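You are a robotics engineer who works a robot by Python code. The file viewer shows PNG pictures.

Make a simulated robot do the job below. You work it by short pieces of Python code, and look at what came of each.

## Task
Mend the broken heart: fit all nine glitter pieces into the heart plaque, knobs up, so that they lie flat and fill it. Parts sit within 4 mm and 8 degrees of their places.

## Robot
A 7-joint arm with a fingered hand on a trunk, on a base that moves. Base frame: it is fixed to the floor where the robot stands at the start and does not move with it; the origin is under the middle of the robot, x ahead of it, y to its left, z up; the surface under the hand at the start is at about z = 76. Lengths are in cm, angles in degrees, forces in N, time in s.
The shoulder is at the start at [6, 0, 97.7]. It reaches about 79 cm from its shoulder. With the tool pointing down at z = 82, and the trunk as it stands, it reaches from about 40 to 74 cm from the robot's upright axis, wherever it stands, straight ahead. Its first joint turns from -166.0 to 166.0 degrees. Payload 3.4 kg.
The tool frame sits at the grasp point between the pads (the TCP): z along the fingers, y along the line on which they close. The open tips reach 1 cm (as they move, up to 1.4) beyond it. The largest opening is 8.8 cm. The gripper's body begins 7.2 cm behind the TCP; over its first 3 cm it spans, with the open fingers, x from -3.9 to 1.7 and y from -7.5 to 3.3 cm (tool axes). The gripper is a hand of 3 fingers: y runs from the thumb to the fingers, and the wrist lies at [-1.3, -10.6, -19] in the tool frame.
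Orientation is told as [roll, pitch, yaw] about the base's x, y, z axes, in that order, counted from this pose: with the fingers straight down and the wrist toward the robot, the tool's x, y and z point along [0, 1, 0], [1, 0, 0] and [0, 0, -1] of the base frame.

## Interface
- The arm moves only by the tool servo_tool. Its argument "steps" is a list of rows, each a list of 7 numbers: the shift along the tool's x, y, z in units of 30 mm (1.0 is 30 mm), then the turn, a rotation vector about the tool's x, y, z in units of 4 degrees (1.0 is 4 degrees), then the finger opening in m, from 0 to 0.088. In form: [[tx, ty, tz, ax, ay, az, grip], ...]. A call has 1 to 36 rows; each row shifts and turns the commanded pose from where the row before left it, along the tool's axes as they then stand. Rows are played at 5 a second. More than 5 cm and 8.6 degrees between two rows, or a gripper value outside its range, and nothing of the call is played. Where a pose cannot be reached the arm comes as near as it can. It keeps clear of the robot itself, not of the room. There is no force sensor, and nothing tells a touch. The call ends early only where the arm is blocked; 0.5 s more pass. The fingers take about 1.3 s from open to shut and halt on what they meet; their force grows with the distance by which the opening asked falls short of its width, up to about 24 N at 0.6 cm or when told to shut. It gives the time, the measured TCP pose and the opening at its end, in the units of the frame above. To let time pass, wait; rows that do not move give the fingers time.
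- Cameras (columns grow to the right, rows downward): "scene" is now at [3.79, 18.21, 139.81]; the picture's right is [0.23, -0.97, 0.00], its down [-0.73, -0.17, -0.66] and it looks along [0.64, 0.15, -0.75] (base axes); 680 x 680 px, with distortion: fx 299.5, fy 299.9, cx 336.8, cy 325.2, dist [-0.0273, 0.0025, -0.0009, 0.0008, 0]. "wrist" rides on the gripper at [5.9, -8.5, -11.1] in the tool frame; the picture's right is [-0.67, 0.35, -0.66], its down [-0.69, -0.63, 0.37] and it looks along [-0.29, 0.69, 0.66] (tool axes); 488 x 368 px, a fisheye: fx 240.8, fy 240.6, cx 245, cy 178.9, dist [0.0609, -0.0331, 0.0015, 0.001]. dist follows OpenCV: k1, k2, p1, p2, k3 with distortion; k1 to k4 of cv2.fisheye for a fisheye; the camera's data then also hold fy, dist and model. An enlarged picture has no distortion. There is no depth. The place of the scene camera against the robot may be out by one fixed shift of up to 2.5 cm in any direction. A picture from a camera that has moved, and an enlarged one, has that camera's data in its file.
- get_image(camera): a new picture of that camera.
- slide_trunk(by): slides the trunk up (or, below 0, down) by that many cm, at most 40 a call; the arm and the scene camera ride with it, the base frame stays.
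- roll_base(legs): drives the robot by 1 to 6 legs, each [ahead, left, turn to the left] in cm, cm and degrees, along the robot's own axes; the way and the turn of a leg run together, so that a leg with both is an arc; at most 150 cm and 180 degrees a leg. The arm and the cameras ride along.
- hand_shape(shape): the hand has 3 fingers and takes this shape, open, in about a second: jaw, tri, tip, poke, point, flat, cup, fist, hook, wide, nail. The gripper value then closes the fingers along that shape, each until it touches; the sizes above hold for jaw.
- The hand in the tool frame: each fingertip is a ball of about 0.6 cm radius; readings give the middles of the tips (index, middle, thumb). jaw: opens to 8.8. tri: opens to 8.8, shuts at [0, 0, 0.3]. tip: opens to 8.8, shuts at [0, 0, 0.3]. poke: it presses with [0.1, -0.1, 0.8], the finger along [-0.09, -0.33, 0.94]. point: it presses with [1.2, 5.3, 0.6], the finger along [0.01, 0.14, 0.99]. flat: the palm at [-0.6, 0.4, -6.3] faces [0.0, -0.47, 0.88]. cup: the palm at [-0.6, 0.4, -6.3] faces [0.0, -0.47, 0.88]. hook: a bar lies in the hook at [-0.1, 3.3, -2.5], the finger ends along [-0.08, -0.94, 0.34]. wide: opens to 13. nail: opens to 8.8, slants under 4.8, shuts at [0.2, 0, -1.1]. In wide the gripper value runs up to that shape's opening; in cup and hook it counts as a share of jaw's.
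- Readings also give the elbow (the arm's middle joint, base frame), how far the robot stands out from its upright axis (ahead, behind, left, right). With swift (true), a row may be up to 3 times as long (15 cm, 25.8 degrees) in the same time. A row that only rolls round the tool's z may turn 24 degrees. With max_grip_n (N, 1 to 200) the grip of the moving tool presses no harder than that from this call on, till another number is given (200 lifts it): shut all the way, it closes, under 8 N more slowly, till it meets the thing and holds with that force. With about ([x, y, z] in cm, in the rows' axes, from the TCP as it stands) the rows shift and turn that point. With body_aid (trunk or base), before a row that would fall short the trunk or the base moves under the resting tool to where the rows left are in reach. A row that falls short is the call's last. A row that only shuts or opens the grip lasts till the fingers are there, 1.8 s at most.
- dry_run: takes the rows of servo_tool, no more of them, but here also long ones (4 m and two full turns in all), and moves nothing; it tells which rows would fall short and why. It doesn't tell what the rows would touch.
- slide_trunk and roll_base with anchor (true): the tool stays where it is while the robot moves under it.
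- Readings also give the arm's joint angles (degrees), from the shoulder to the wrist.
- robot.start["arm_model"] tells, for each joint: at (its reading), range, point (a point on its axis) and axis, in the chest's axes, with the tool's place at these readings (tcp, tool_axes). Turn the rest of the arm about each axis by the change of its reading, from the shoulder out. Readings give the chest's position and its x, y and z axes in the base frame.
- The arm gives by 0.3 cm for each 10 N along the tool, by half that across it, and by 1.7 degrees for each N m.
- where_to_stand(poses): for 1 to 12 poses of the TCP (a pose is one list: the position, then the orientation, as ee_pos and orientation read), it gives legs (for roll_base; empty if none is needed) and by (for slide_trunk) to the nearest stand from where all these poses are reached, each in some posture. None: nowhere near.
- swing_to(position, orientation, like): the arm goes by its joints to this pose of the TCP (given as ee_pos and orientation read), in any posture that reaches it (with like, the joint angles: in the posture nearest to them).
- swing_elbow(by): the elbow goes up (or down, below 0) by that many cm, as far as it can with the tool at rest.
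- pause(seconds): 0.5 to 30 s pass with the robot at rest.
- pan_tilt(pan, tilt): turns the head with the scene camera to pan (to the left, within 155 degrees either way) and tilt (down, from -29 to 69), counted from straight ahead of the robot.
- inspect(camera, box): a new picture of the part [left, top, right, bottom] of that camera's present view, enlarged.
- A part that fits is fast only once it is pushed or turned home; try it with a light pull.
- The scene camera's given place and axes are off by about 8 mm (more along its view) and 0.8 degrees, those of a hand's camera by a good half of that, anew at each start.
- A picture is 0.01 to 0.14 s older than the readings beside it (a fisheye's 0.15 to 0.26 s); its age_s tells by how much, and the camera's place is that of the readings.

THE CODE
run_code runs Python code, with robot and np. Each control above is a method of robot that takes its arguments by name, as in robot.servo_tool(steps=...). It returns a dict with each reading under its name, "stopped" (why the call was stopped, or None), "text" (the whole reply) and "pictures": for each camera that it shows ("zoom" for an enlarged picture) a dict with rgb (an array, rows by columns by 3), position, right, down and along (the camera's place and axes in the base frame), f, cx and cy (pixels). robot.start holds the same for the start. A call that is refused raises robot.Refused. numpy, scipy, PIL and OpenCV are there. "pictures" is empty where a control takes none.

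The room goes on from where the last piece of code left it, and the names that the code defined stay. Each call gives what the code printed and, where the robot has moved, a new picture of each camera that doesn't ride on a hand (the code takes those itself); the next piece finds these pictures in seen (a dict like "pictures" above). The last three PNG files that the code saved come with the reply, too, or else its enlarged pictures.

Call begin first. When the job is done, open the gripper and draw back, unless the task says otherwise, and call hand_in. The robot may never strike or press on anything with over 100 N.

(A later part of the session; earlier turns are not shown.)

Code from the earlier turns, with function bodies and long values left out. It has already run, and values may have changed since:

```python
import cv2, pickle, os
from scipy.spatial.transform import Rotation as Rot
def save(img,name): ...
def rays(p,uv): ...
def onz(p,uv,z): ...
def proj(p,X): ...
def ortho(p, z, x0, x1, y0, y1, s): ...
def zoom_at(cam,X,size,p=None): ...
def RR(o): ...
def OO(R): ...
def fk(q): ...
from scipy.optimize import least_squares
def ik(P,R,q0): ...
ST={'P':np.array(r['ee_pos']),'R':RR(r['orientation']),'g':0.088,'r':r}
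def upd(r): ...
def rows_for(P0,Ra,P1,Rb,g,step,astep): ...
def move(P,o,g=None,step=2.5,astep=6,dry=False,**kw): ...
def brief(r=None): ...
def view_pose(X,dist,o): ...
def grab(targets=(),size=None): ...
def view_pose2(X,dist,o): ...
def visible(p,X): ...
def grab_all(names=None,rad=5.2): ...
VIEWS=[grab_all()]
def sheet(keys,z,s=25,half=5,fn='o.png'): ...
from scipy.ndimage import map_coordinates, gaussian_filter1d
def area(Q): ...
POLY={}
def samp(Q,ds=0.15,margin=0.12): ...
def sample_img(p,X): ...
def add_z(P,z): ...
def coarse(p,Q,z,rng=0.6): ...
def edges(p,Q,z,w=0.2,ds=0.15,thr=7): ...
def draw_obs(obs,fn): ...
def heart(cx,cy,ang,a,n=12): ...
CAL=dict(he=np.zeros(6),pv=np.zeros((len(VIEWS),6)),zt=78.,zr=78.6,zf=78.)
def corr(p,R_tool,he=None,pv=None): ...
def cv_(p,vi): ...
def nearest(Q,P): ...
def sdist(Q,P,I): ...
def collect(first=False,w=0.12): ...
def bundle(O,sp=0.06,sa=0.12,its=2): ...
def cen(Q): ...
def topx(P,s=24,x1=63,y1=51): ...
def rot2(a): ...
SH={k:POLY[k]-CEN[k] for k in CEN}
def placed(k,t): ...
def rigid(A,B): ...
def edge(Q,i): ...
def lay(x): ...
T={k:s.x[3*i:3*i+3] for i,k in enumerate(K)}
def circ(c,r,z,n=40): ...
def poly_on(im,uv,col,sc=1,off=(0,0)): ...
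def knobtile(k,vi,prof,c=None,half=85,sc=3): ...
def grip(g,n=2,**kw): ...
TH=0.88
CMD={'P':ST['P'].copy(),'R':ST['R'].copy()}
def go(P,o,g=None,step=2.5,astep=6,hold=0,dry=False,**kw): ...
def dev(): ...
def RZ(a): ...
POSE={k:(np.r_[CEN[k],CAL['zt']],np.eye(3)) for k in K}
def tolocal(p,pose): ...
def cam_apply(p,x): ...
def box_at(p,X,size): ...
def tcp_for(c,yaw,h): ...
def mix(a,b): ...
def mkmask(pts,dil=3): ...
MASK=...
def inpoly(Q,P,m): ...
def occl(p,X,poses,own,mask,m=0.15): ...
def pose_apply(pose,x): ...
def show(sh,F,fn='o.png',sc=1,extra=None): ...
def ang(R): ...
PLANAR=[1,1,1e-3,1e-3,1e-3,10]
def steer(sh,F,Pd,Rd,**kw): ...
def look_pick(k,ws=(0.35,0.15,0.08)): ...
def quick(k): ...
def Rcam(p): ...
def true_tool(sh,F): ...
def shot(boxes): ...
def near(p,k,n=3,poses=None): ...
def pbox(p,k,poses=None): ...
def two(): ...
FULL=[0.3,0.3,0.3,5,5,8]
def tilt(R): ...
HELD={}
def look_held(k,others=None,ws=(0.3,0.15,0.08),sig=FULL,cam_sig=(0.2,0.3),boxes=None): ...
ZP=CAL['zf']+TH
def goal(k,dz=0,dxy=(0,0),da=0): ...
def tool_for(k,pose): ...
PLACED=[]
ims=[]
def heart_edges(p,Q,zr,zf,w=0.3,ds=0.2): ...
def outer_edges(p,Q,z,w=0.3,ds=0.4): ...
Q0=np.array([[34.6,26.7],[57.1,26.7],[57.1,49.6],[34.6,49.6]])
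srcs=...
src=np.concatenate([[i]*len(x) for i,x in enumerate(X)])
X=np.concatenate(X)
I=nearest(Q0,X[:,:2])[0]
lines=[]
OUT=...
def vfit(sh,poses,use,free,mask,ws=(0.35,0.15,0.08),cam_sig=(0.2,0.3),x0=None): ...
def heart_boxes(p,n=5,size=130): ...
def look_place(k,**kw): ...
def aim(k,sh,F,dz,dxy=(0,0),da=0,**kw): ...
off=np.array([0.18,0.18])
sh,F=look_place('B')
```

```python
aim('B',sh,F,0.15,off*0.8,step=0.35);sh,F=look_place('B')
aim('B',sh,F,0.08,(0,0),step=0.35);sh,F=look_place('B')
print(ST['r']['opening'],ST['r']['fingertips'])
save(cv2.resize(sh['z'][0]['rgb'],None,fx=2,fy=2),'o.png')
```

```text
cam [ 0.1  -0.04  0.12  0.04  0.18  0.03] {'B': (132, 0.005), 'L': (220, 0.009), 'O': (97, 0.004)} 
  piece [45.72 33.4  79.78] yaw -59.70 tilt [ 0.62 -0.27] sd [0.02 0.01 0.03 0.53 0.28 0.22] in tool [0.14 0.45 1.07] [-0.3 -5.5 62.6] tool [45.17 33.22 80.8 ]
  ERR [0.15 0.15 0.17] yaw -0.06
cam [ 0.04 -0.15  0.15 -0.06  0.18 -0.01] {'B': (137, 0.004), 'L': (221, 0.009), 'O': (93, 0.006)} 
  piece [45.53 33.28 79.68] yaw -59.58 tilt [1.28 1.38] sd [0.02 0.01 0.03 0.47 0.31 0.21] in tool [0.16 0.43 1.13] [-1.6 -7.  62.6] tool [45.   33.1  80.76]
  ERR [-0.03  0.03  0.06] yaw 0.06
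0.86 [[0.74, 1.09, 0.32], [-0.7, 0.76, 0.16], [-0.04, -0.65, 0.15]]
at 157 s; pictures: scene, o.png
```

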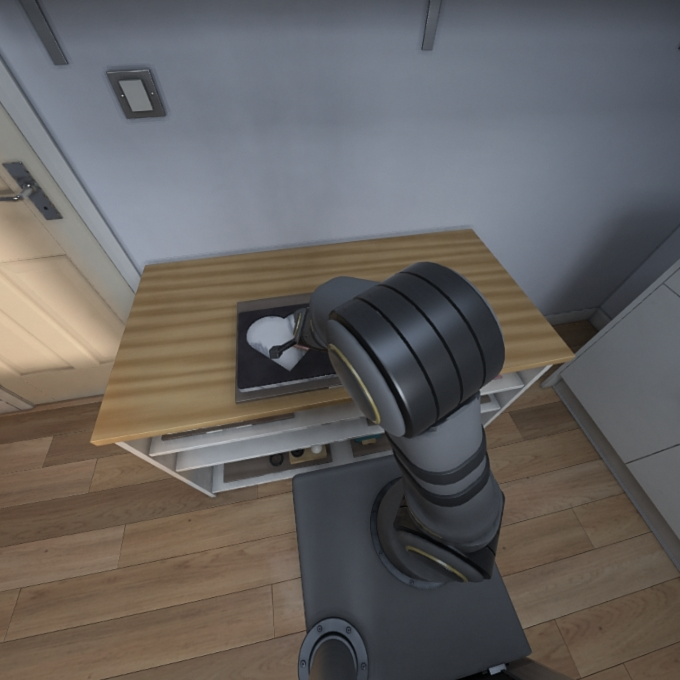

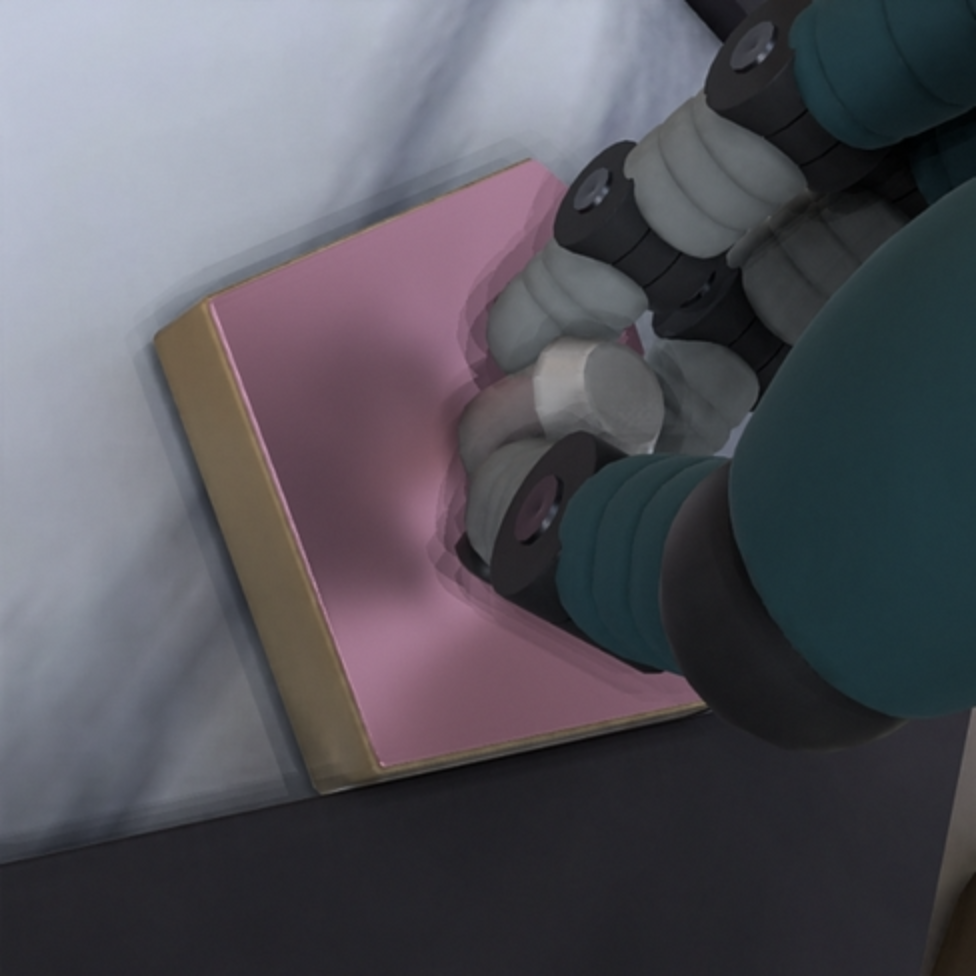

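```python
r=grip(0.009);sh,F=look_place('B');print(r['opening'],r['fingertips'])
r=grip(0.020);print(r['opening'],r['fingertips'])
MASK['g0']=MASK['grip'];MASK['grip']=np.maximum(MASK['open'],MASK['g0'])
sh,F=look_place('B');POSE['B']=(np.r_[F['poses']['B'][0][:2],ZP],RZ(ang(F['poses']['B'][1])))
MASK['grip']=MASK['g0']
go(CMD['P']+[0,0,2.4],CMD['R'],step=0.6);go(CMD['P']+[0,0,4],CMD['R'],g=0.024)
PLACED.append('B')
def look_board(free=None,ws=(0.3,0.15,0.08),sig=PLANAR):
    free=PLACED if free is None else free
    def bx(p):
        B=[pbox(p,j) for j in PLACED if 45<proj(p,POSE[j][0])[0][0]<290 and 30<proj(p,POSE[j][0])[0][1]<340]
        return B+heart_boxes(p,n=4)
    sh=shot(bx);F=vfit(sh,POSE,['L','O']+PLACED,{j:sig for j in free},MASK['open'],ws=ws)
    print('cam',F['cam'].round(2),F['st'])
    for i,j in enumerate(free):
        c,R=F['poses'][j];print(' ',j,'err',(c-goal(j)[0]).round(2),'yaw %.2f'%((ang(R)-T[j][2]+180)%360-180),'tilt',tilt(R).round(1),'sd',F['sd'][6+6*i:12+6*i].round(2))
    return sh,F
sh,F=look_board(sig=FULL);sh,F=look_board();show(sh,F)
```

```text
cam [ 0.04 -0.15  0.14 -0.06  0.18 -0.01] {'B': (140, 0.008), 'L': (224, 0.009), 'O': (92, 0.005)} 
  piece [45.58 33.25 79.68] yaw -58.45 tilt [-0.24 -2.86] sd [0.02 0.01 0.03 0.59 0.28 0.24] in tool [0.12 0.47 1.14] [ 0.1 -2.8 61.3] tool [45.   33.1  80.76]
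  ERR [0.01 0.   0.06] yaw 1.19
0.99 [[0.84, 1.19, 0.39], [-0.84, 0.91, 0.13], [-0.03, -0.81, 0.18]]
1.94 [[0.66, 1.6, 0.44], [-0.64, 1.47, 0.27], [0.01, -1.48, 0.21]]
cam [ 0.04 -0.16  0.14 -0.05  0.15  0.01] {'B': (84, 0.004), 'L': (218, 0.01), 'O': (102, 0.006)} 
  piece [45.51 33.31 79.61] yaw -59.27 tilt [-0.38  0.25] sd [0.04 0.02 0.05 0.59 0.34 0.3 ] in tool [0.19 0.4  1.2 ] [ 0.1 -6.  62.1] tool [45.   33.1  80.77]
  ERR [-0.06  0.06 -0.01] yaw 0.37
cam [ 0.15 -0.15  0.04  0.05  0.15  0.06] {'L': (225, 0.011), 'O': (109, 0.008), 'B': (244, 0.005)}
  B err [-0.12  0.05  0.06] yaw 0.66 tilt [0.4 0.5] sd [0.01 0.01 0.03 0.24 0.23 0.16]
cam [ 0.15 -0.14  0.04  0.03  0.14  0.06] {'L': (228, 0.012), 'O': (109, 0.008), 'B': (242, 0.01)}
  B err [-0.09  0.04 -0.  ] yaw 0.55 tilt [0. 0.] sd [0.01 0.01 0.   0.   0.   0.11]
at 164 s; pictures: scene, o.png
```

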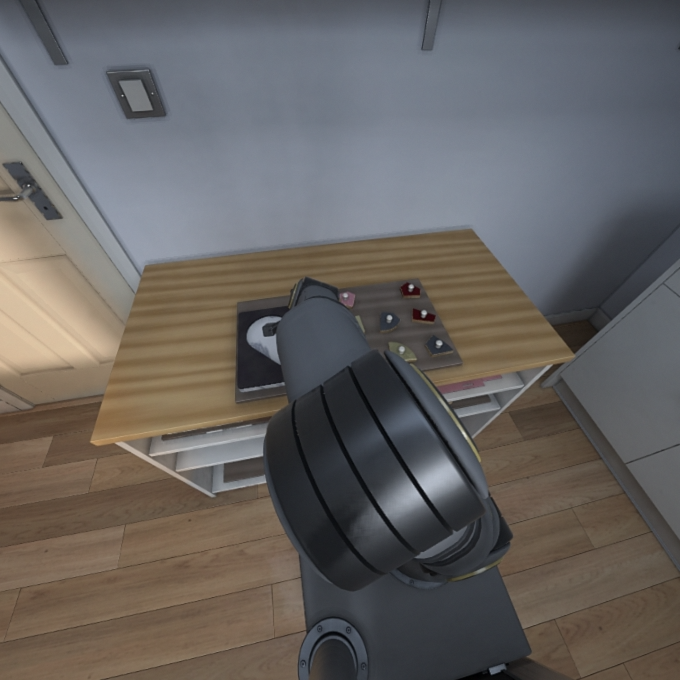

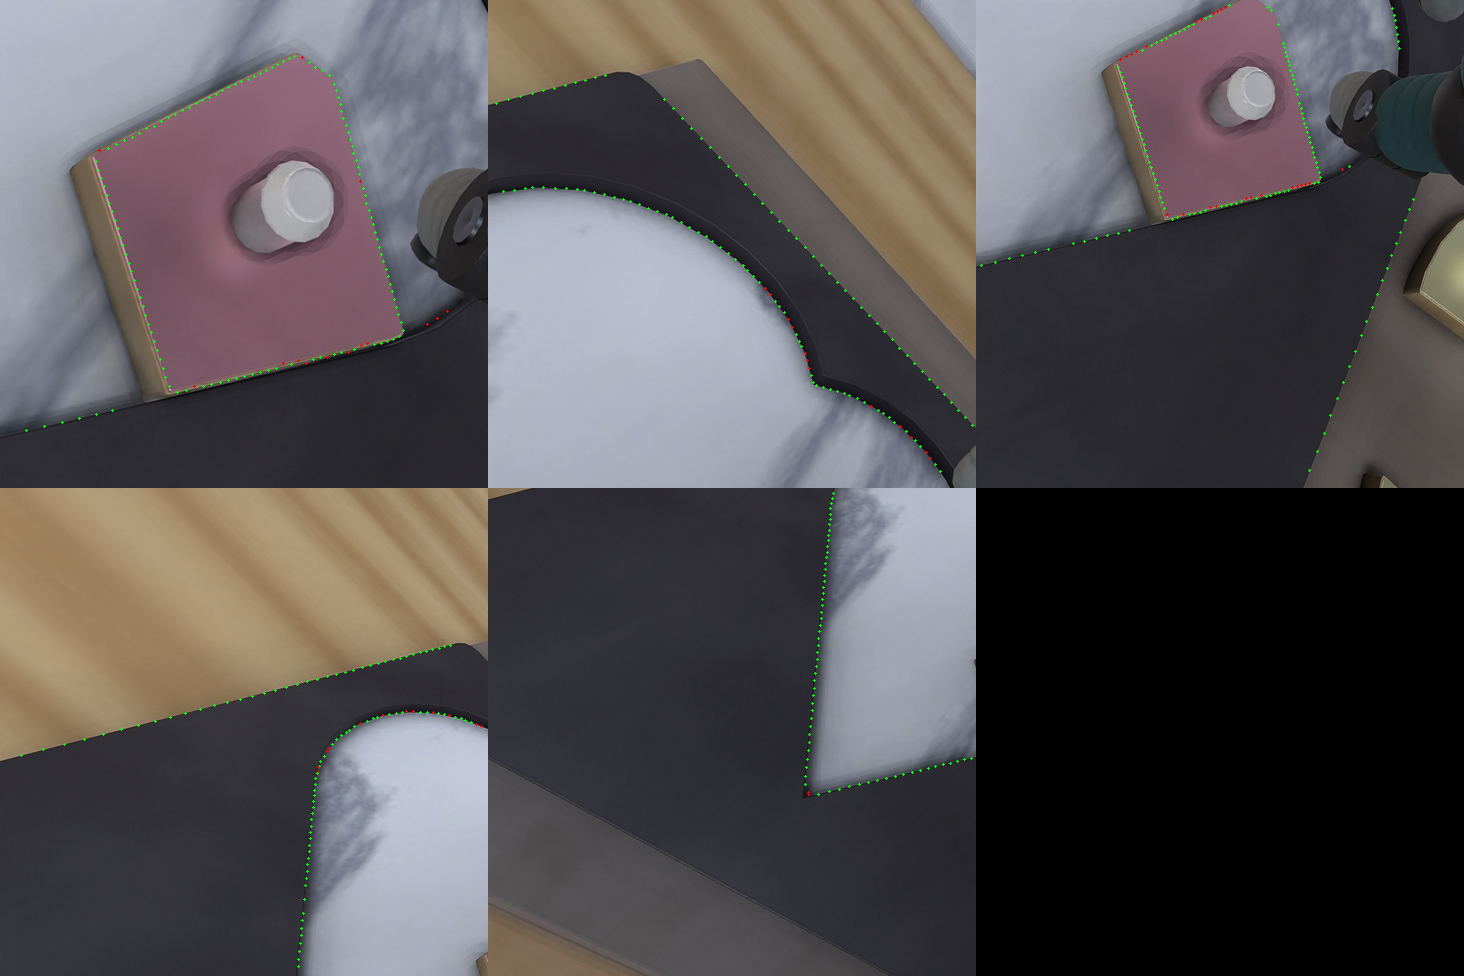

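```python
POSE['B']=F['poses']['B']
def look_one(k,sig=PLANAR,mask='both',ws=(0.25,0.12,0.08)):
    def bx(p): return [box_at(p,POSE[k][0],135)]+heart_boxes(p)
    sh=shot(bx);F=vfit(sh,POSE,['L','O']+list(dict.fromkeys(PLACED+[k])),{k:sig},MASK[mask],ws=ws)
    Pt,Rt=true_tool(sh,F);c,R=F['poses'][k]
    print(k,F['st'][k],'err',(c-goal(k)[0]).round(2),'yaw %.2f'%((ang(R)-T[k][2]+180)%360-180),'tilt',tilt(R).round(1),'in tool',(Rt.T@(c-Pt)).round(2))
    return sh,F
MASK['both']=np.maximum(MASK['open'],MASK['g0'])
KN=np.array([0.0,0.22,0]);yaw=30
steer(sh,F,tcp_for(POSE['B'][0],yaw,3.0),RR([0,0,yaw]),step=1)
sh,F=look_one('B');POSE['B']=F['poses']['B']
steer(sh,F,tcp_for(POSE['B'][0],yaw,1.17),RR([0,0,yaw]),step=0.6)
sh,F=look_one('B');POSE['B']=F['poses']['B']
for g in (0.018,0.014,0.011):
    r=grip(g,n=1);print(g,r['opening'],r['fingertips']);sh,F=look_one('B',sig=FULL);print(ST['r']['fingertips'])
save(two(),'o.png')
```

```text
B (198, 0.006) err [-0.01  0.03 -0.  ] yaw 0.75 tilt [-0.  0.] in tool [0.05 0.31 2.84]
B (103, 0.003) err [-0.03  0.01 -0.  ] yaw 0.99 tilt [-0.  0.] in tool [0.02 0.26 1.18]
0.018 1.81 [[0.75, 1.36, 0.36], [-0.73, 1.46, 0.3], [0.02, -1.38, 0.18]]
B (102, 0.002) err [ 0.02  0.02 -0.03] yaw 0.57 tilt [-1.3 -0.7] in tool [0.01 0.31 1.21]
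[[0.75, 1.53, 0.33], [-0.73, 1.46, 0.3], [0.03, -1.63, 0.27]]
0.014 1.46 [[0.68, 1.24, 0.37], [-0.8, 1.3, 0.22], [0.01, -1.17, 0.24]]
B (99, 0.002) err [ 0.06  0.04 -0.01] yaw 0.60 tilt [-1.4 -0.7] in tool [0.01 0.35 1.2 ]
[[0.68, 1.24, 0.37], [-0.8, 1.3, 0.22], [0.04, -1.35, 0.2]]
0.011 1.29 [[0.74, 1.12, 0.25], [-0.65, 0.94, 0.21], [0.13, -0.84, 0.07]]
B (90, 0.003) err [ 0.11 -0.    0.01] yaw -0.45 tilt [-1.9  1.2] in tool [-0.06  0.37  1.17]
[[0.74, 1.12, 0.25], [-0.65, 0.94, 0.21], [0.04, -0.93, 0.21]]
at 172 s; pictures: scene, o.png
```

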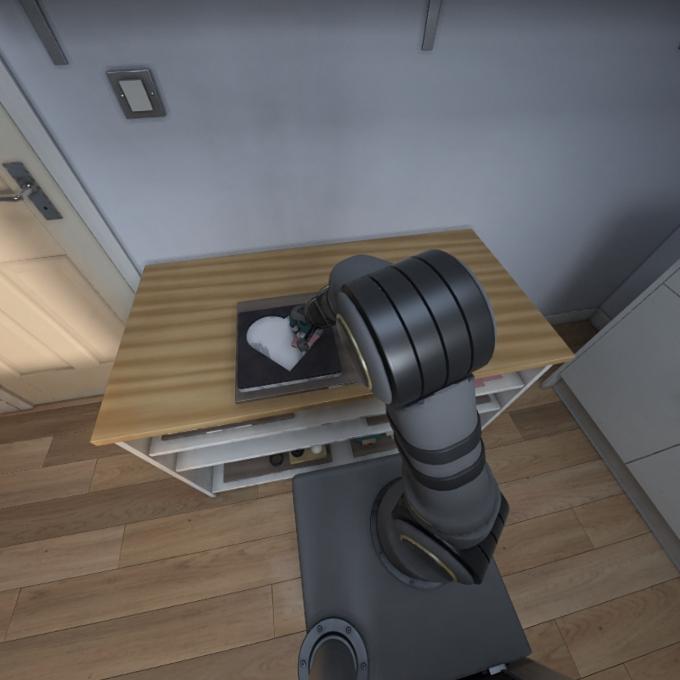

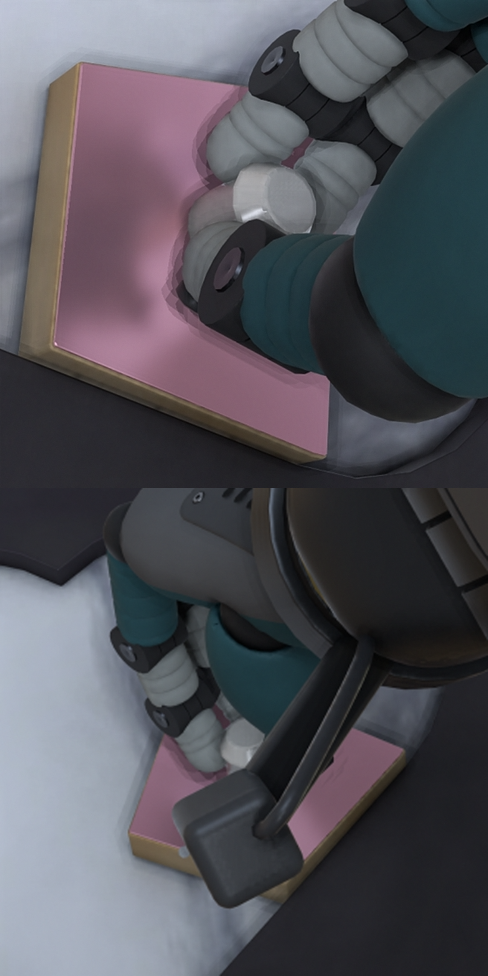

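```python
r=grip(0.020,n=1);sh,F=look_one('B');POSE['B']=F['poses']['B']
go(CMD['P']+[0,0,2.4],CMD['R'],step=0.6);go(CMD['P']+[0,0,1],CMD['R'],g=0.024)
SB=[]
for yw,h,d in ((30,4.5,(0,0)),(75,4.5,(0,0)),(75,7,(2,3)),(0,7,(5,-2)),(-40,4.5,(0,0)),(-40,8,(1,-3))):
    go(tcp_for(POSE['B'][0]+[*d,0],yw,h),[0,0,yw])
    sh,F=look_board();SB.append((sh,F))
    F2=vfit(sh,POSE,['L','O','B'],{'B':FULL},MASK['open']);c,R=F2['poses']['B'];print('    full',(c-goal('B')[0]).round(2),round(ang(R)-T['B'][2],2),tilt(R).round(1))
```

```text
B (100, 0.003) err [ 0.    0.05 -0.  ] yaw 1.38 tilt [-0.  0.] in tool [0.04 0.3  1.18]
cam [ 0.25 -0.22  0.04  0.23  0.23  0.3 ] {'L': (194, 0.019), 'O': (120, 0.009), 'B': (154, 0.008)}
  B err [ 0.02  0.08 -0.  ] yaw 1.07 tilt [-0.  0.] sd [0.01 0.01 0.   0.   0.   0.15]
    full [ 0.02  0.08 -0.02] 0.74 [-0.3  0.9]
cam [ 0.01 -0.19 -0.05  0.03 -0.09 -0.14] {'L': (178, 0.007), 'O': (64, 0.008), 'B': (258, 0.01)}
  B err [-0.05  0.1  -0.  ] yaw 1.01 tilt [-0.  0.] sd [0.01 0.01 0.   0.   0.   0.14]
    full [-0.07  0.08  0.08] 0.59 [-1.2  0.7]
cam [ 0.12 -0.17  0.01  0.03  0.04 -0.06] {'L': (186, 0.011), 'O': (86, 0.006), 'B': (360, 0.016)}
  B err [-0.07  0.07 -0.  ] yaw 1.08 tilt [-0.  0.] sd [0.01 0.01 0.   0.   0.   0.12]
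    full [-0.03  0.14 -0.1 ] 0.33 [-2.4 -0.1]
cam [-0.05 -0.06 -0.02 -0.13  0.1  -0.01] {'L': (215, 0.015), 'O': (140, 0.007), 'B': (361, 0.013)}
  B err [-0.11  0.1  -0.  ] yaw 0.84 tilt [-0.  0.] sd [0.01 0.01 0.   0.   0.   0.1 ]
    full [-0.08  0.07 -0.08] 0.91 [0.4 0.3]
cam [ 0.07 -0.03  0.04 -0.03  0.03 -0.05] {'L': (142, 0.013), 'O': (111, 0.004), 'B': (170, 0.006)}
  B err [-0.07  0.09 -0.  ] yaw 0.99 tilt [-0.  0.] sd [0.01 0.01 0.   0.   0.   0.14]
    full [-0.07  0.08 -0.02] 1.14 [0.8 0. ]
cam [ 0.2   0.06  0.01 -0.29  0.17 -0.06] {'L': (205, 0.015), 'O': (120, 0.005), 'B': (410, 0.006)}
  B err [-0.11  0.12 -0.  ] yaw 0.77 tilt [0. 0.] sd [0.01 0.01 0.   0.   0.   0.08]
    full [-0.09  0.06 -0.09] 0.83 [ 0.1 -0.2]
at 188 s; pictures: scene, 766_zoom.png, 767_zoom.png, 768_zoom.png
```

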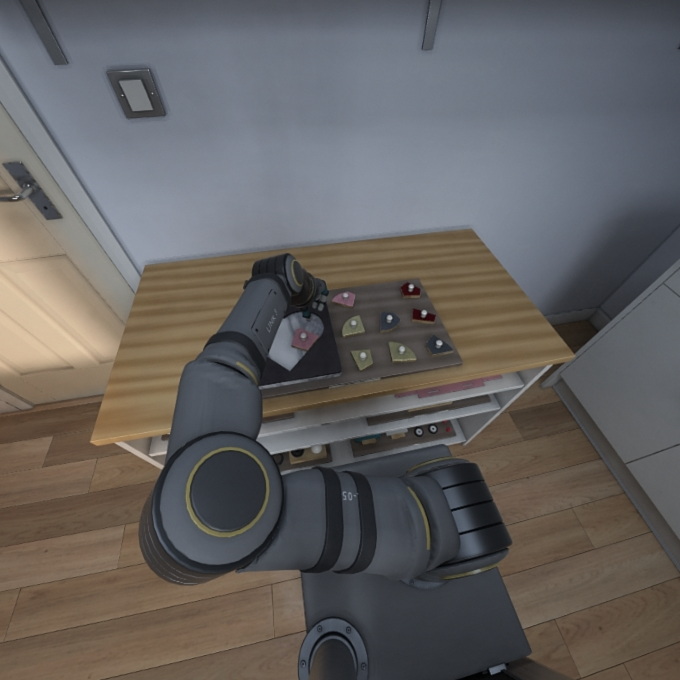

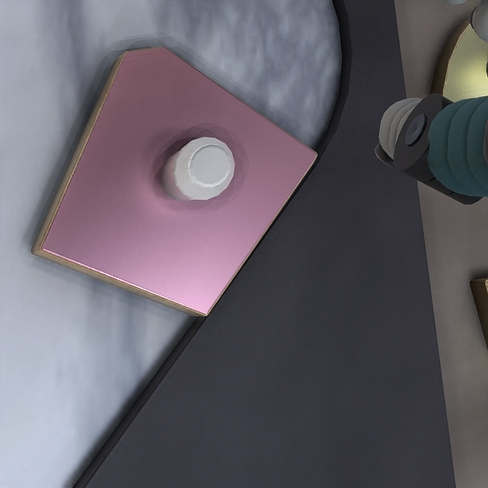

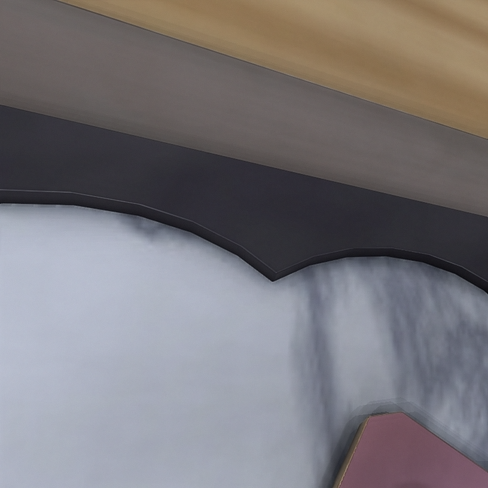

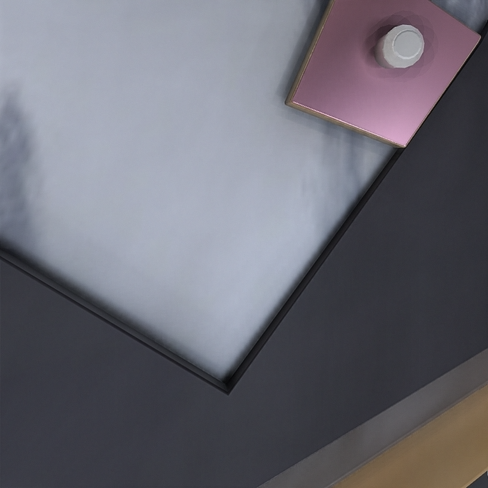

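```python
POSE['B']=(goal('B',0,(-0.065,0.09))[0],RZ(T['B'][2]+0.96))
def hand_clear(P,yaw,g,skip,poses=None):
    # least horizontal gap between finger links and other knobs
    R=RR([0,0,yaw]);ty=0.6+g*50;best=9
    for j,(c,_) in (poses or POSE).items():
        if j==skip:continue
        q=(R.T@(c-P))[:2]
        for x,s in((0.68,1),(-0.68,1),(0,-1)):
            y=np.clip(q[1]*s,ty,ty+1.0)*s;best=min(best,np.hypot(q[0]-x,q[1]-y)-1.45)
    return best
def push(k,target,yaw,mode,h=1.12,g=0.022,extra=0.1,tol=0.025):
    c=POSE[k][0];tg=goal(k,0,target)[0];d=tg-c;d[2]=0;L=np.linalg.norm(d);u=d/L;R=RR([0,0,yaw]);ut=R.T@u;ty=0.6+g*50
    kn=(np.array([0,-ty,0])+ut*1.24) if mode=='thumb' else np.array([0,ty-1.03,0])
    print('dir in tool',ut.round(2),'len %.2f'%L,'knob at contact',kn.round(2))
    P0=c-R@kn-u*0.22;print('clear',hand_clear(P0,yaw,g,k),hand_clear(P0+u*(L+.3),yaw,g,k))
    assert min(hand_clear(P0,yaw,g,k),hand_clear(P0+u*(L+.3),yaw,g,k))>0.1
    go(P0+[0,0,4.0],R,g=g)
    sh,F=look_one(k);steer(sh,F,P0+[0,0,3.0],R,step=1)
    sh,F=look_one(k);steer(sh,F,P0+[0,0,h],R,step=0.6)
    sh,F=look_one(k);c0=F['poses'][k][0].copy();POSE[k]=F['poses'][k]
    if np.dot(c0-c,u)>0.08: c0=c.copy()
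    s=0.1;moved=0
    while True:
        steer(sh,F,P0+u*s+[0,0,h],R,step=0.3)
        sh,F=look_one(k);POSE[k]=F['poses'][k];moved=np.dot(POSE[k][0]-c0,u)
        if moved>L-tol or s>L+0.22+extra+0.1:break
        s+=0.1 if moved<0.03 else np.clip(L-moved,0.04,0.15)
    print('moved %.2f of %.2f, travel %.2f'%(moved,L,s))
    go(CMD['P']-u*0.3,CMD['R'],step=0.3);go(CMD['P']+[0,0,3.4],CMD['R'],step=0.8)
    sh,F=look_one(k,mask='open');POSE[k]=F['poses'][k];return sh,F
sh,F=push('B',(0.03,-0.08),-22,'thumb')
show(sh,F)
```

```text
dir in tool [-0.63  0.78  0.  ] len 0.19 knob at contact [-0.78 -0.73  0.  ]
clear 9 9
B (272, 0.007) err [-0.05  0.09 -0.  ] yaw 1.25 tilt [0. 0.] in tool [-1.09 -0.66  3.97]
B (249, 0.007) err [-0.06  0.1  -0.  ] yaw 1.26 tilt [-0.  0.] in tool [-0.92 -0.52  2.94]
B (221, 0.005) err [-0.05  0.1  -0.  ] yaw 1.20 tilt [-0.  0.] in tool [-0.87 -0.59  1.24]
B (222, 0.004) err [-0.05  0.1  -0.  ] yaw 1.23 tilt [-0.  0.] in tool [-0.86 -0.64  1.12]
B (223, 0.006) err [-0.05  0.1  -0.  ] yaw 1.25 tilt [-0.  0.] in tool [-0.82 -0.59  1.1 ]
B (203, 0.005) err [ 0.11 -0.14 -0.  ] yaw 1.08 tilt [-0.  0.] in tool [-0.83 -0.64  1.14]
moved 0.29 of 0.19, travel 0.30
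B (273, 0.007) err [ 0.11 -0.15 -0.  ] yaw 1.07 tilt [-0.  0.] in tool [-0.97 -0.33  4.5 ]
at 198 s; pictures: scene, o.png
```

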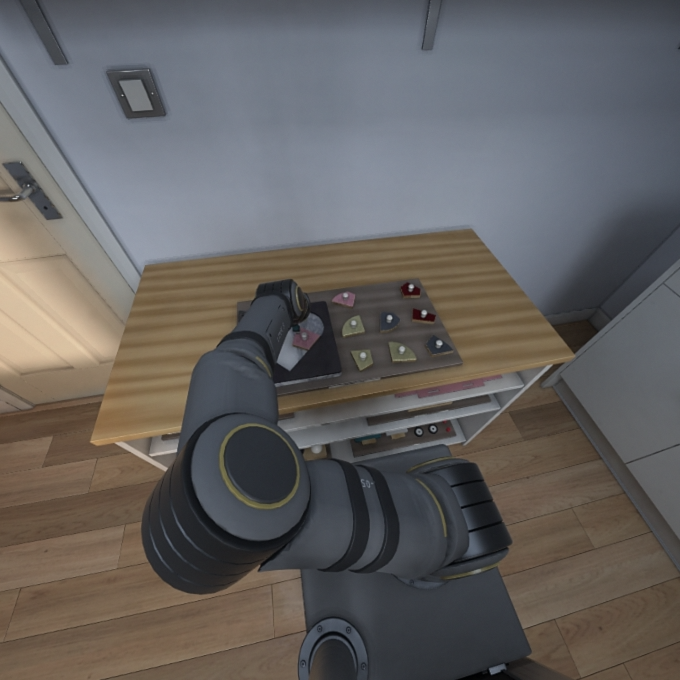

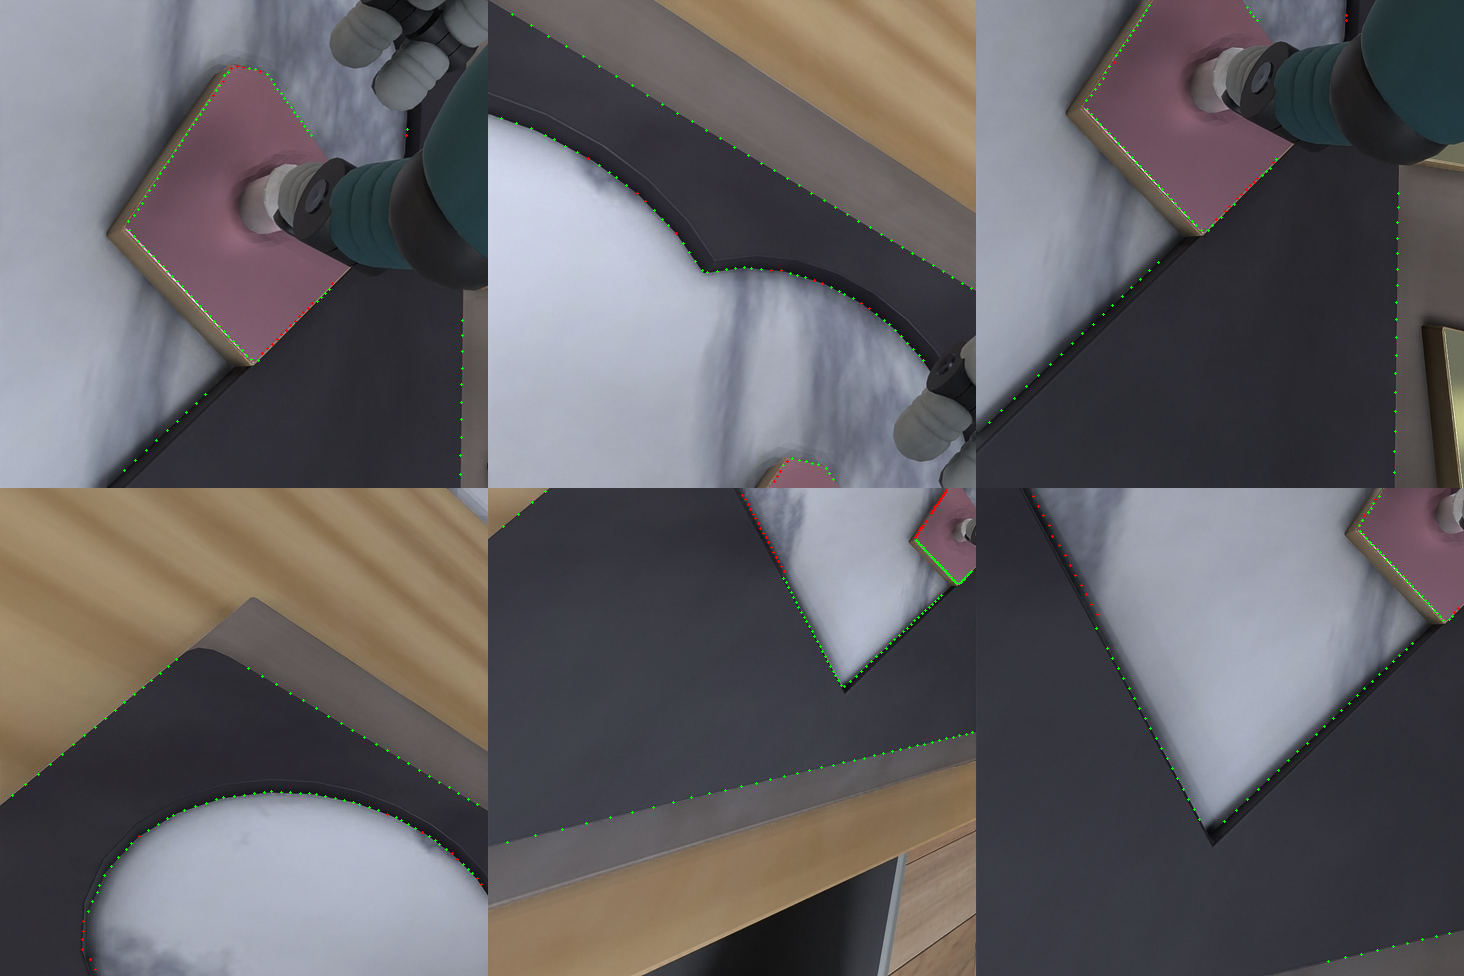

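```python
KN=np.array([0.0,0.25,0])
OFFS=np.array([0.15,-0.05,0.03])
def travel(P,o,g=None,zs=88.0):
    R=RR(o) if np.ndim(o)==1 else o
    if CMD['P'][2]<zs-0.3: go([*CMD['P'][:2],zs],CMD['R'],g=g,step=1.5)
    y0=OO(CMD['R'])[2];y1=OO(R)[2];top=np.array([P[0],P[1],max(zs,P[2])]);P0=CMD['P'].copy()
    if abs(y1-y0)>120: go((P0+top)/2,[0,0,(y0+y1)/2],g=g,step=1.8,astep=5)
    t=go(top,R,g=g,dry=True,step=1.8,astep=5)
    assert t.startswith('every'),t
    go(top,R,g=g,step=1.8,astep=5)
    if P[2]<top[2]-0.01: go(P,R,g=g,step=1.2)
def check(F,k,lim=0.3):
    n,m=F['st'].get(k,(0,9));assert n>50 and m<0.022 and np.linalg.norm(F['x'][6:8])<lim,('bad fit',n,m,F['x'][6:])
def pick(k,yaw,gg=0.006,h=1.15):
    R=RR([0,0,yaw]);print('clear',round(hand_clear(tcp_for(POSE[k][0],yaw,0),yaw,0.023,k),2))
    travel(tcp_for(POSE[k][0],yaw,5.5)-OFFS,R,g=0.023)
    sh,F=look_pick(k);show(sh,F,'o1.png');check(F,k);POSE[k]=F['poses'][k]
    steer(sh,F,tcp_for(POSE[k][0],yaw,3.0),R,step=1)
    sh,F=look_pick(k);check(F,k);POSE[k]=F['poses'][k]
    steer(sh,F,tcp_for(POSE[k][0],yaw,h+0.15),R,step=0.5)
    sh,F=look_pick(k);check(F,k)
    steer(sh,F,tcp_for(POSE[k][0],yaw,h),R,step=0.3)
    r=robot.servo_tool(steps=[[0,0,0,0,0,0,g] for g in (0.019,0.0155,0.012,0.009,gg,gg)],max_grip_n=10);ST['g']=gg;upd(r);print(r['opening'],r['fingertips'])
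    HELD.pop(k,None);sh,F=look_held(k)
    assert ST['r']['opening']>0.45
    go(CMD['P']+[0,0,1.2],CMD['R'],step=0.4)
    sh,F=look_held(k);show(sh,F,'o2.png');print(ST['r']['opening'],ST['r']['fingertips'])
    return sh,F
sh,F=pick('F',80)
save(two(),'o.png')
```

```text
clear 5.31
cam [0.08 0.02 0.04 0.02 0.22 0.07] pc [ 0.04 -0.01  0.07] {'F': (93, 0.002), 'E': (79, 0.014), 'I': (117, 0.011), 'C': (63, 0.004)} knob in tool [0.08 0.01 5.53] ori [ 8.000e-02 -1.500e-01  8.008e+01] true-cmd [0.31 0.15 0.06]
cam [ 0.03 -0.04  0.07 -0.    0.17  0.12] pc [ 0.   -0.    0.03] {'F': (85, 0.003), 'E': (71, 0.016), 'C': (59, 0.004), 'I': (117, 0.011)} knob in tool [-0.05  0.29  2.99] ori [ 0.12 -0.15 80.08] true-cmd [0.27 0.11 0.05]
cam [ 0.04  0.07  0.03 -0.18  0.03  0.19] pc [0.01 0.03 0.16] {'F': (56, 0.001), 'E': (69, 0.01), 'I': (127, 0.009), 'H': (168, 0.005)} knob in tool [-0.03  0.29  1.3 ] ori [-6.000e-02  4.600e-01  8.021e+01] true-cmd [0.24 0.11 0.05]
0.81 [[0.71, 0.98, 0.32], [-0.69, 0.74, 0.28], [0.03, -0.86, 0.23]]
cam [ 0.07 -0.11  0.13 -0.17  0.05  0.2 ] {'F': (70, 0.001), 'E': (80, 0.01), 'I': (129, 0.01), 'H': (169, 0.005)} 
  piece [48.05  1.94 78.32] yaw 4.78 tilt [-1.57  0.31] sd [0.03 0.03 0.05 0.34 1.13 0.24] in tool [0.14 0.29 1.02] [-0.1 -1.6 74.9] tool [48.14  1.63 79.34]
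cam [ 0.04  0.12  0.12 -0.22 -0.01  0.18] {'F': (74, 0.001), 'E': (94, 0.007), 'I': (124, 0.015), 'H': (170, 0.01)} 
  piece [47.99  1.99 79.51] yaw 4.71 tilt [-3.06  0.88] sd [0.03 0.03 0.05 0.34 1.05 0.23] in tool [0.17 0.3  1.01] [-0.4 -3.2 74.9] tool [48.11  1.66 80.52]
0.89 [[0.77, 0.93, 0.33], [-0.69, 0.9, 0.32], [-0.1, -0.78, 0.2]]
at 216 s; pictures: scene, o1.png, o2.png, o.png
```

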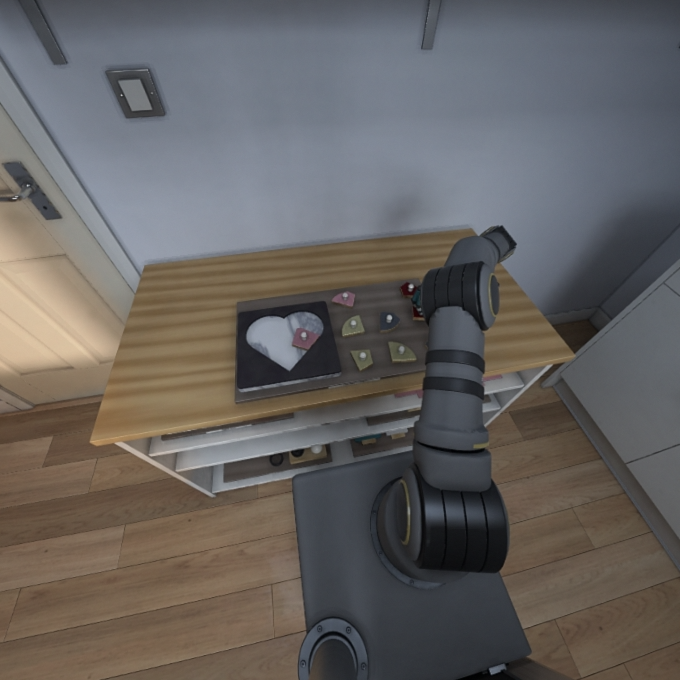

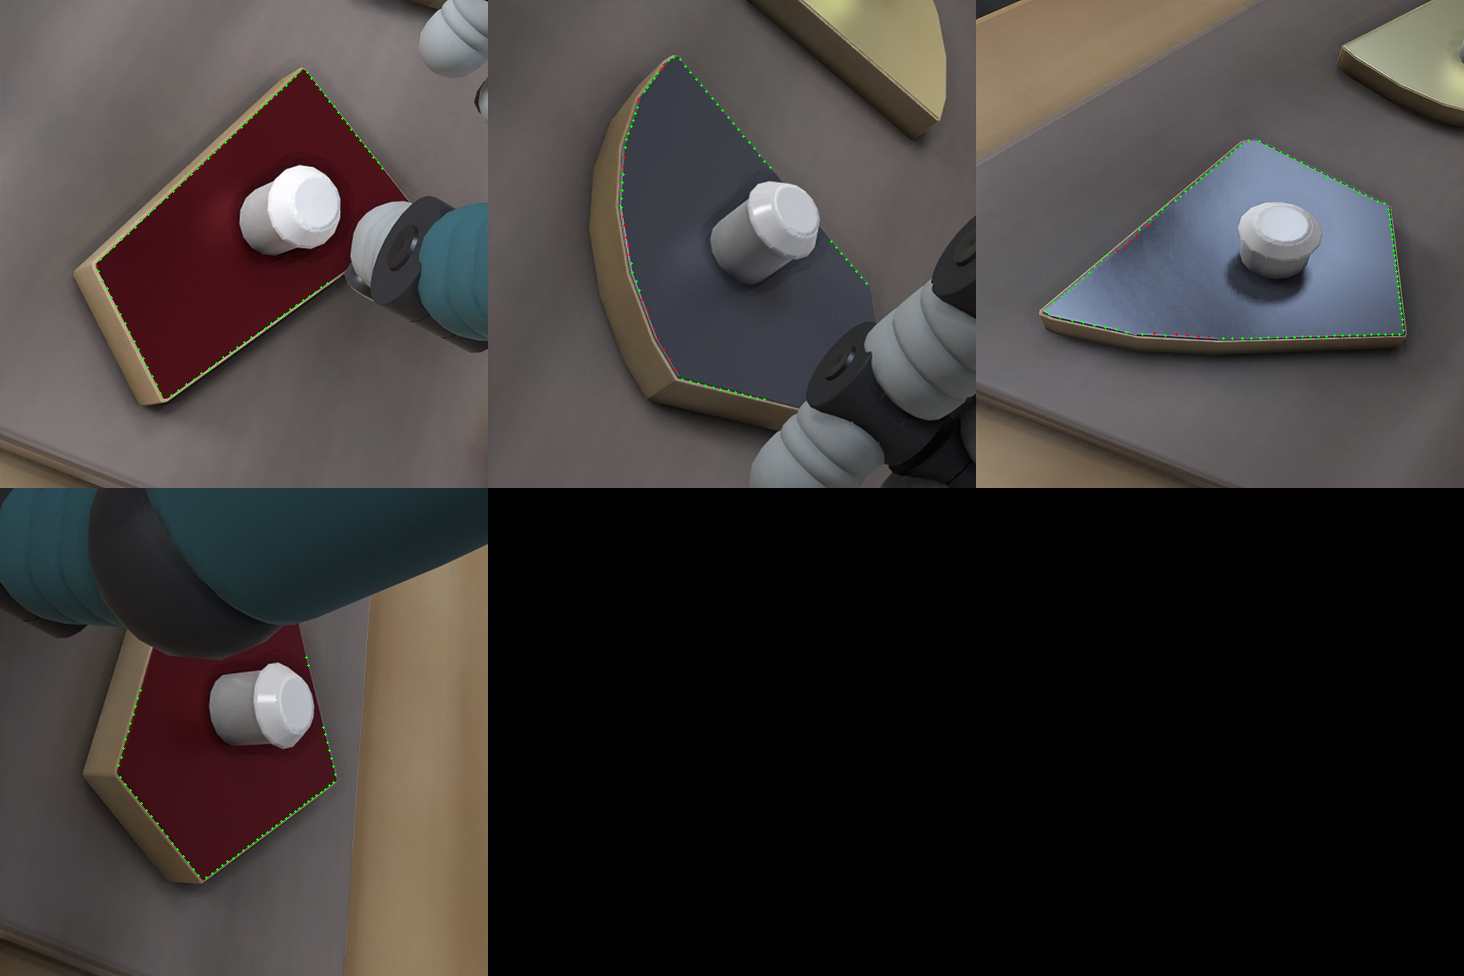

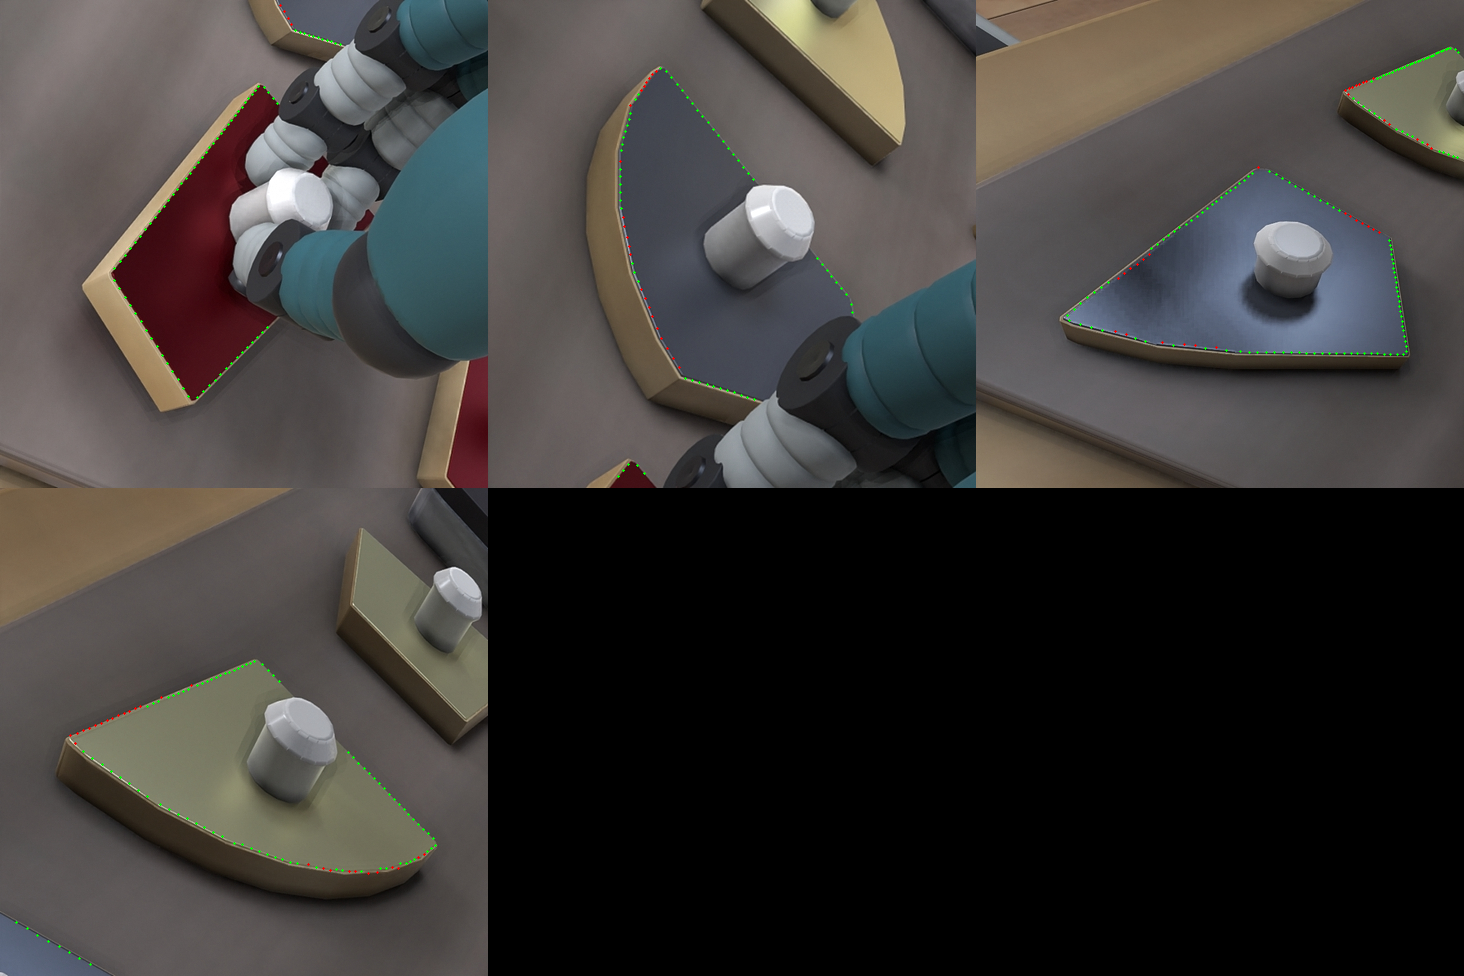

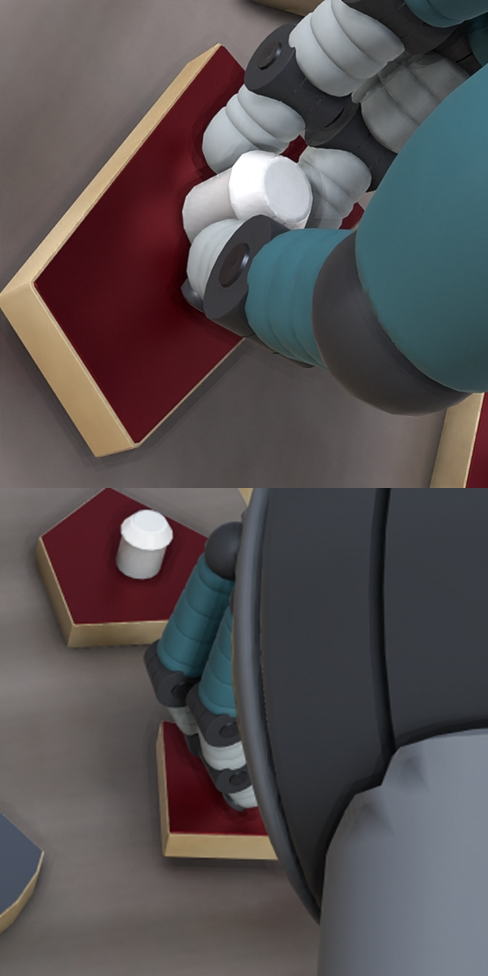

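```python
from scipy.optimize import minimize
def sd_poly(Q,P):
    # signed distance, + outside
    i,d=nearest(Q,P);Qf=Q.astype(np.float32).reshape(-1,1,2)
    return d*np.array([-1 if cv2.pointPolygonTest(Qf,(float(a),float(b)),False)>0 else 1 for a,b in P])
INF=0.045
def world(k,pose): return SH[k]@pose[1][:2,:2].T+pose[0][:2]
def clear(k,pose,others=None):
    Q=world(k,pose);Lq=POLY['L']
    out={'wall':min((-sd_poly(Lq,Q)).min(),sd_poly(Q,Lq[[13]]).min())-INF}
    for j in (PLACED if others is None else others):
        if j==k or np.linalg.norm(POSE[j][0][:2]-pose[0][:2])>8:continue
        Qj=world(j,POSE[j]);out[j]=min(sd_poly(Qj,Q).min(),sd_poly(Q,Qj).min())-2*INF
    return out
def entry(k,cap=0.22):
    def f(x):
        c=np.array(list(clear(k,goal(k,0,x[:2],x[2]*10)).values()));c=np.minimum(c,cap)
        return np.log(np.exp(-c/0.015).sum())*0.015+0.1*(x[0]**2+x[1]**2)+0.3*x[2]**2
    s=minimize(f,[0,0,0],method='Nelder-Mead',options=dict(initial_simplex=np.vstack([np.zeros(3),0.1*np.eye(3)]),xatol=2e-3,fatol=1e-4))
    x=s.x*[1,1,10];print('entry',x.round(2),{a:round(b,2) for a,b in clear(k,goal(k,0,x[:2],x[2])).items()});return x
def cl(k,F): print('  clear',{a:round(float(b),2) for a,b in clear(k,F['poses'][k]).items()})
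def carry(k,e):
    Pd,Rd=tool_for(k,goal(k,3.6,e[:2],e[2]));print('tool ori',OO(Rd).round(1),'hand clear',round(hand_clear(Pd-[0,0,3.6],OO(Rd)[2],0.02,k),2))
    travel(Pd-OFFS,Rd,zs=85.0)
    sh,F=look_place(k,ws=(0.5,0.3,0.15,0.08));return sh,F
e=entry('F');sh,F=carry('F',e)
aim('F',sh,F,1.2,e[:2],e[2]);sh,F=look_place('F');cl('F',F)
aim('F',sh,F,1.1,e[:2],e[2]);sh,F=look_place('F');cl('F',F);show(sh,F)
```

```text
entry [ 0.11 -0.03  0.15] {'wall': np.float64(0.15), 'B': np.float64(0.15)}
tool ori [ -0.4  -3.2 -24.9] hand clear 1.81
cam [ 0.15 -0.02 -0.04 -0.13  0.07 -0.12] {'F': (151, 0.002), 'L': (263, 0.011), 'O': (85, 0.008), 'B': (78, 0.008)} 
  piece [41.07 36.37 83.11] yaw -95.00 tilt [-0.77  1.33] sd [0.02 0.03 0.03 0.69 0.25 0.19] in tool [0.07 0.31 1.13] [ 0.6 -4.3 70.3] tool [40.7  36.47 84.22]
  ERR [ 0.04 -0.05  3.5 ] yaw 4.93
cam [ 0.13 -0.09 -0.01 -0.06  0.15  0.01] {'F': (115, 0.002), 'L': (216, 0.012), 'O': (108, 0.01), 'B': (56, 0.012)} 
  piece [41.19 36.33 80.81] yaw -99.43 tilt [-0.05 -0.97] sd [0.02 0.03 0.04 0.85 0.28 0.2 ] in tool [0.06 0.33 1.11] [ 0.5 -3.3 69.9] tool [40.79 36.47 81.89]
  ERR [ 0.17 -0.08  1.19] yaw 0.50
  clear {'wall': 0.13, 'B': 0.09}
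cam [ 0.15 -0.01  0.07 -0.06  0.15 -0.07] {'F': (115, 0.003), 'L': (214, 0.013), 'O': (104, 0.009), 'B': (53, 0.012)} 
  piece [41.16 36.47 80.76] yaw -100.76 tilt [0.3  0.31] sd [0.02 0.03 0.04 0.85 0.28 0.21] in tool [0.05 0.34 1.11] [ 0.5 -3.7 70.7] tool [40.78 36.62 81.84]
  ERR [0.13 0.06 1.14] yaw -0.83
  clear {'wall': 0.1, 'B': 0.16}
at 227 s; pictures: scene, o.png
```

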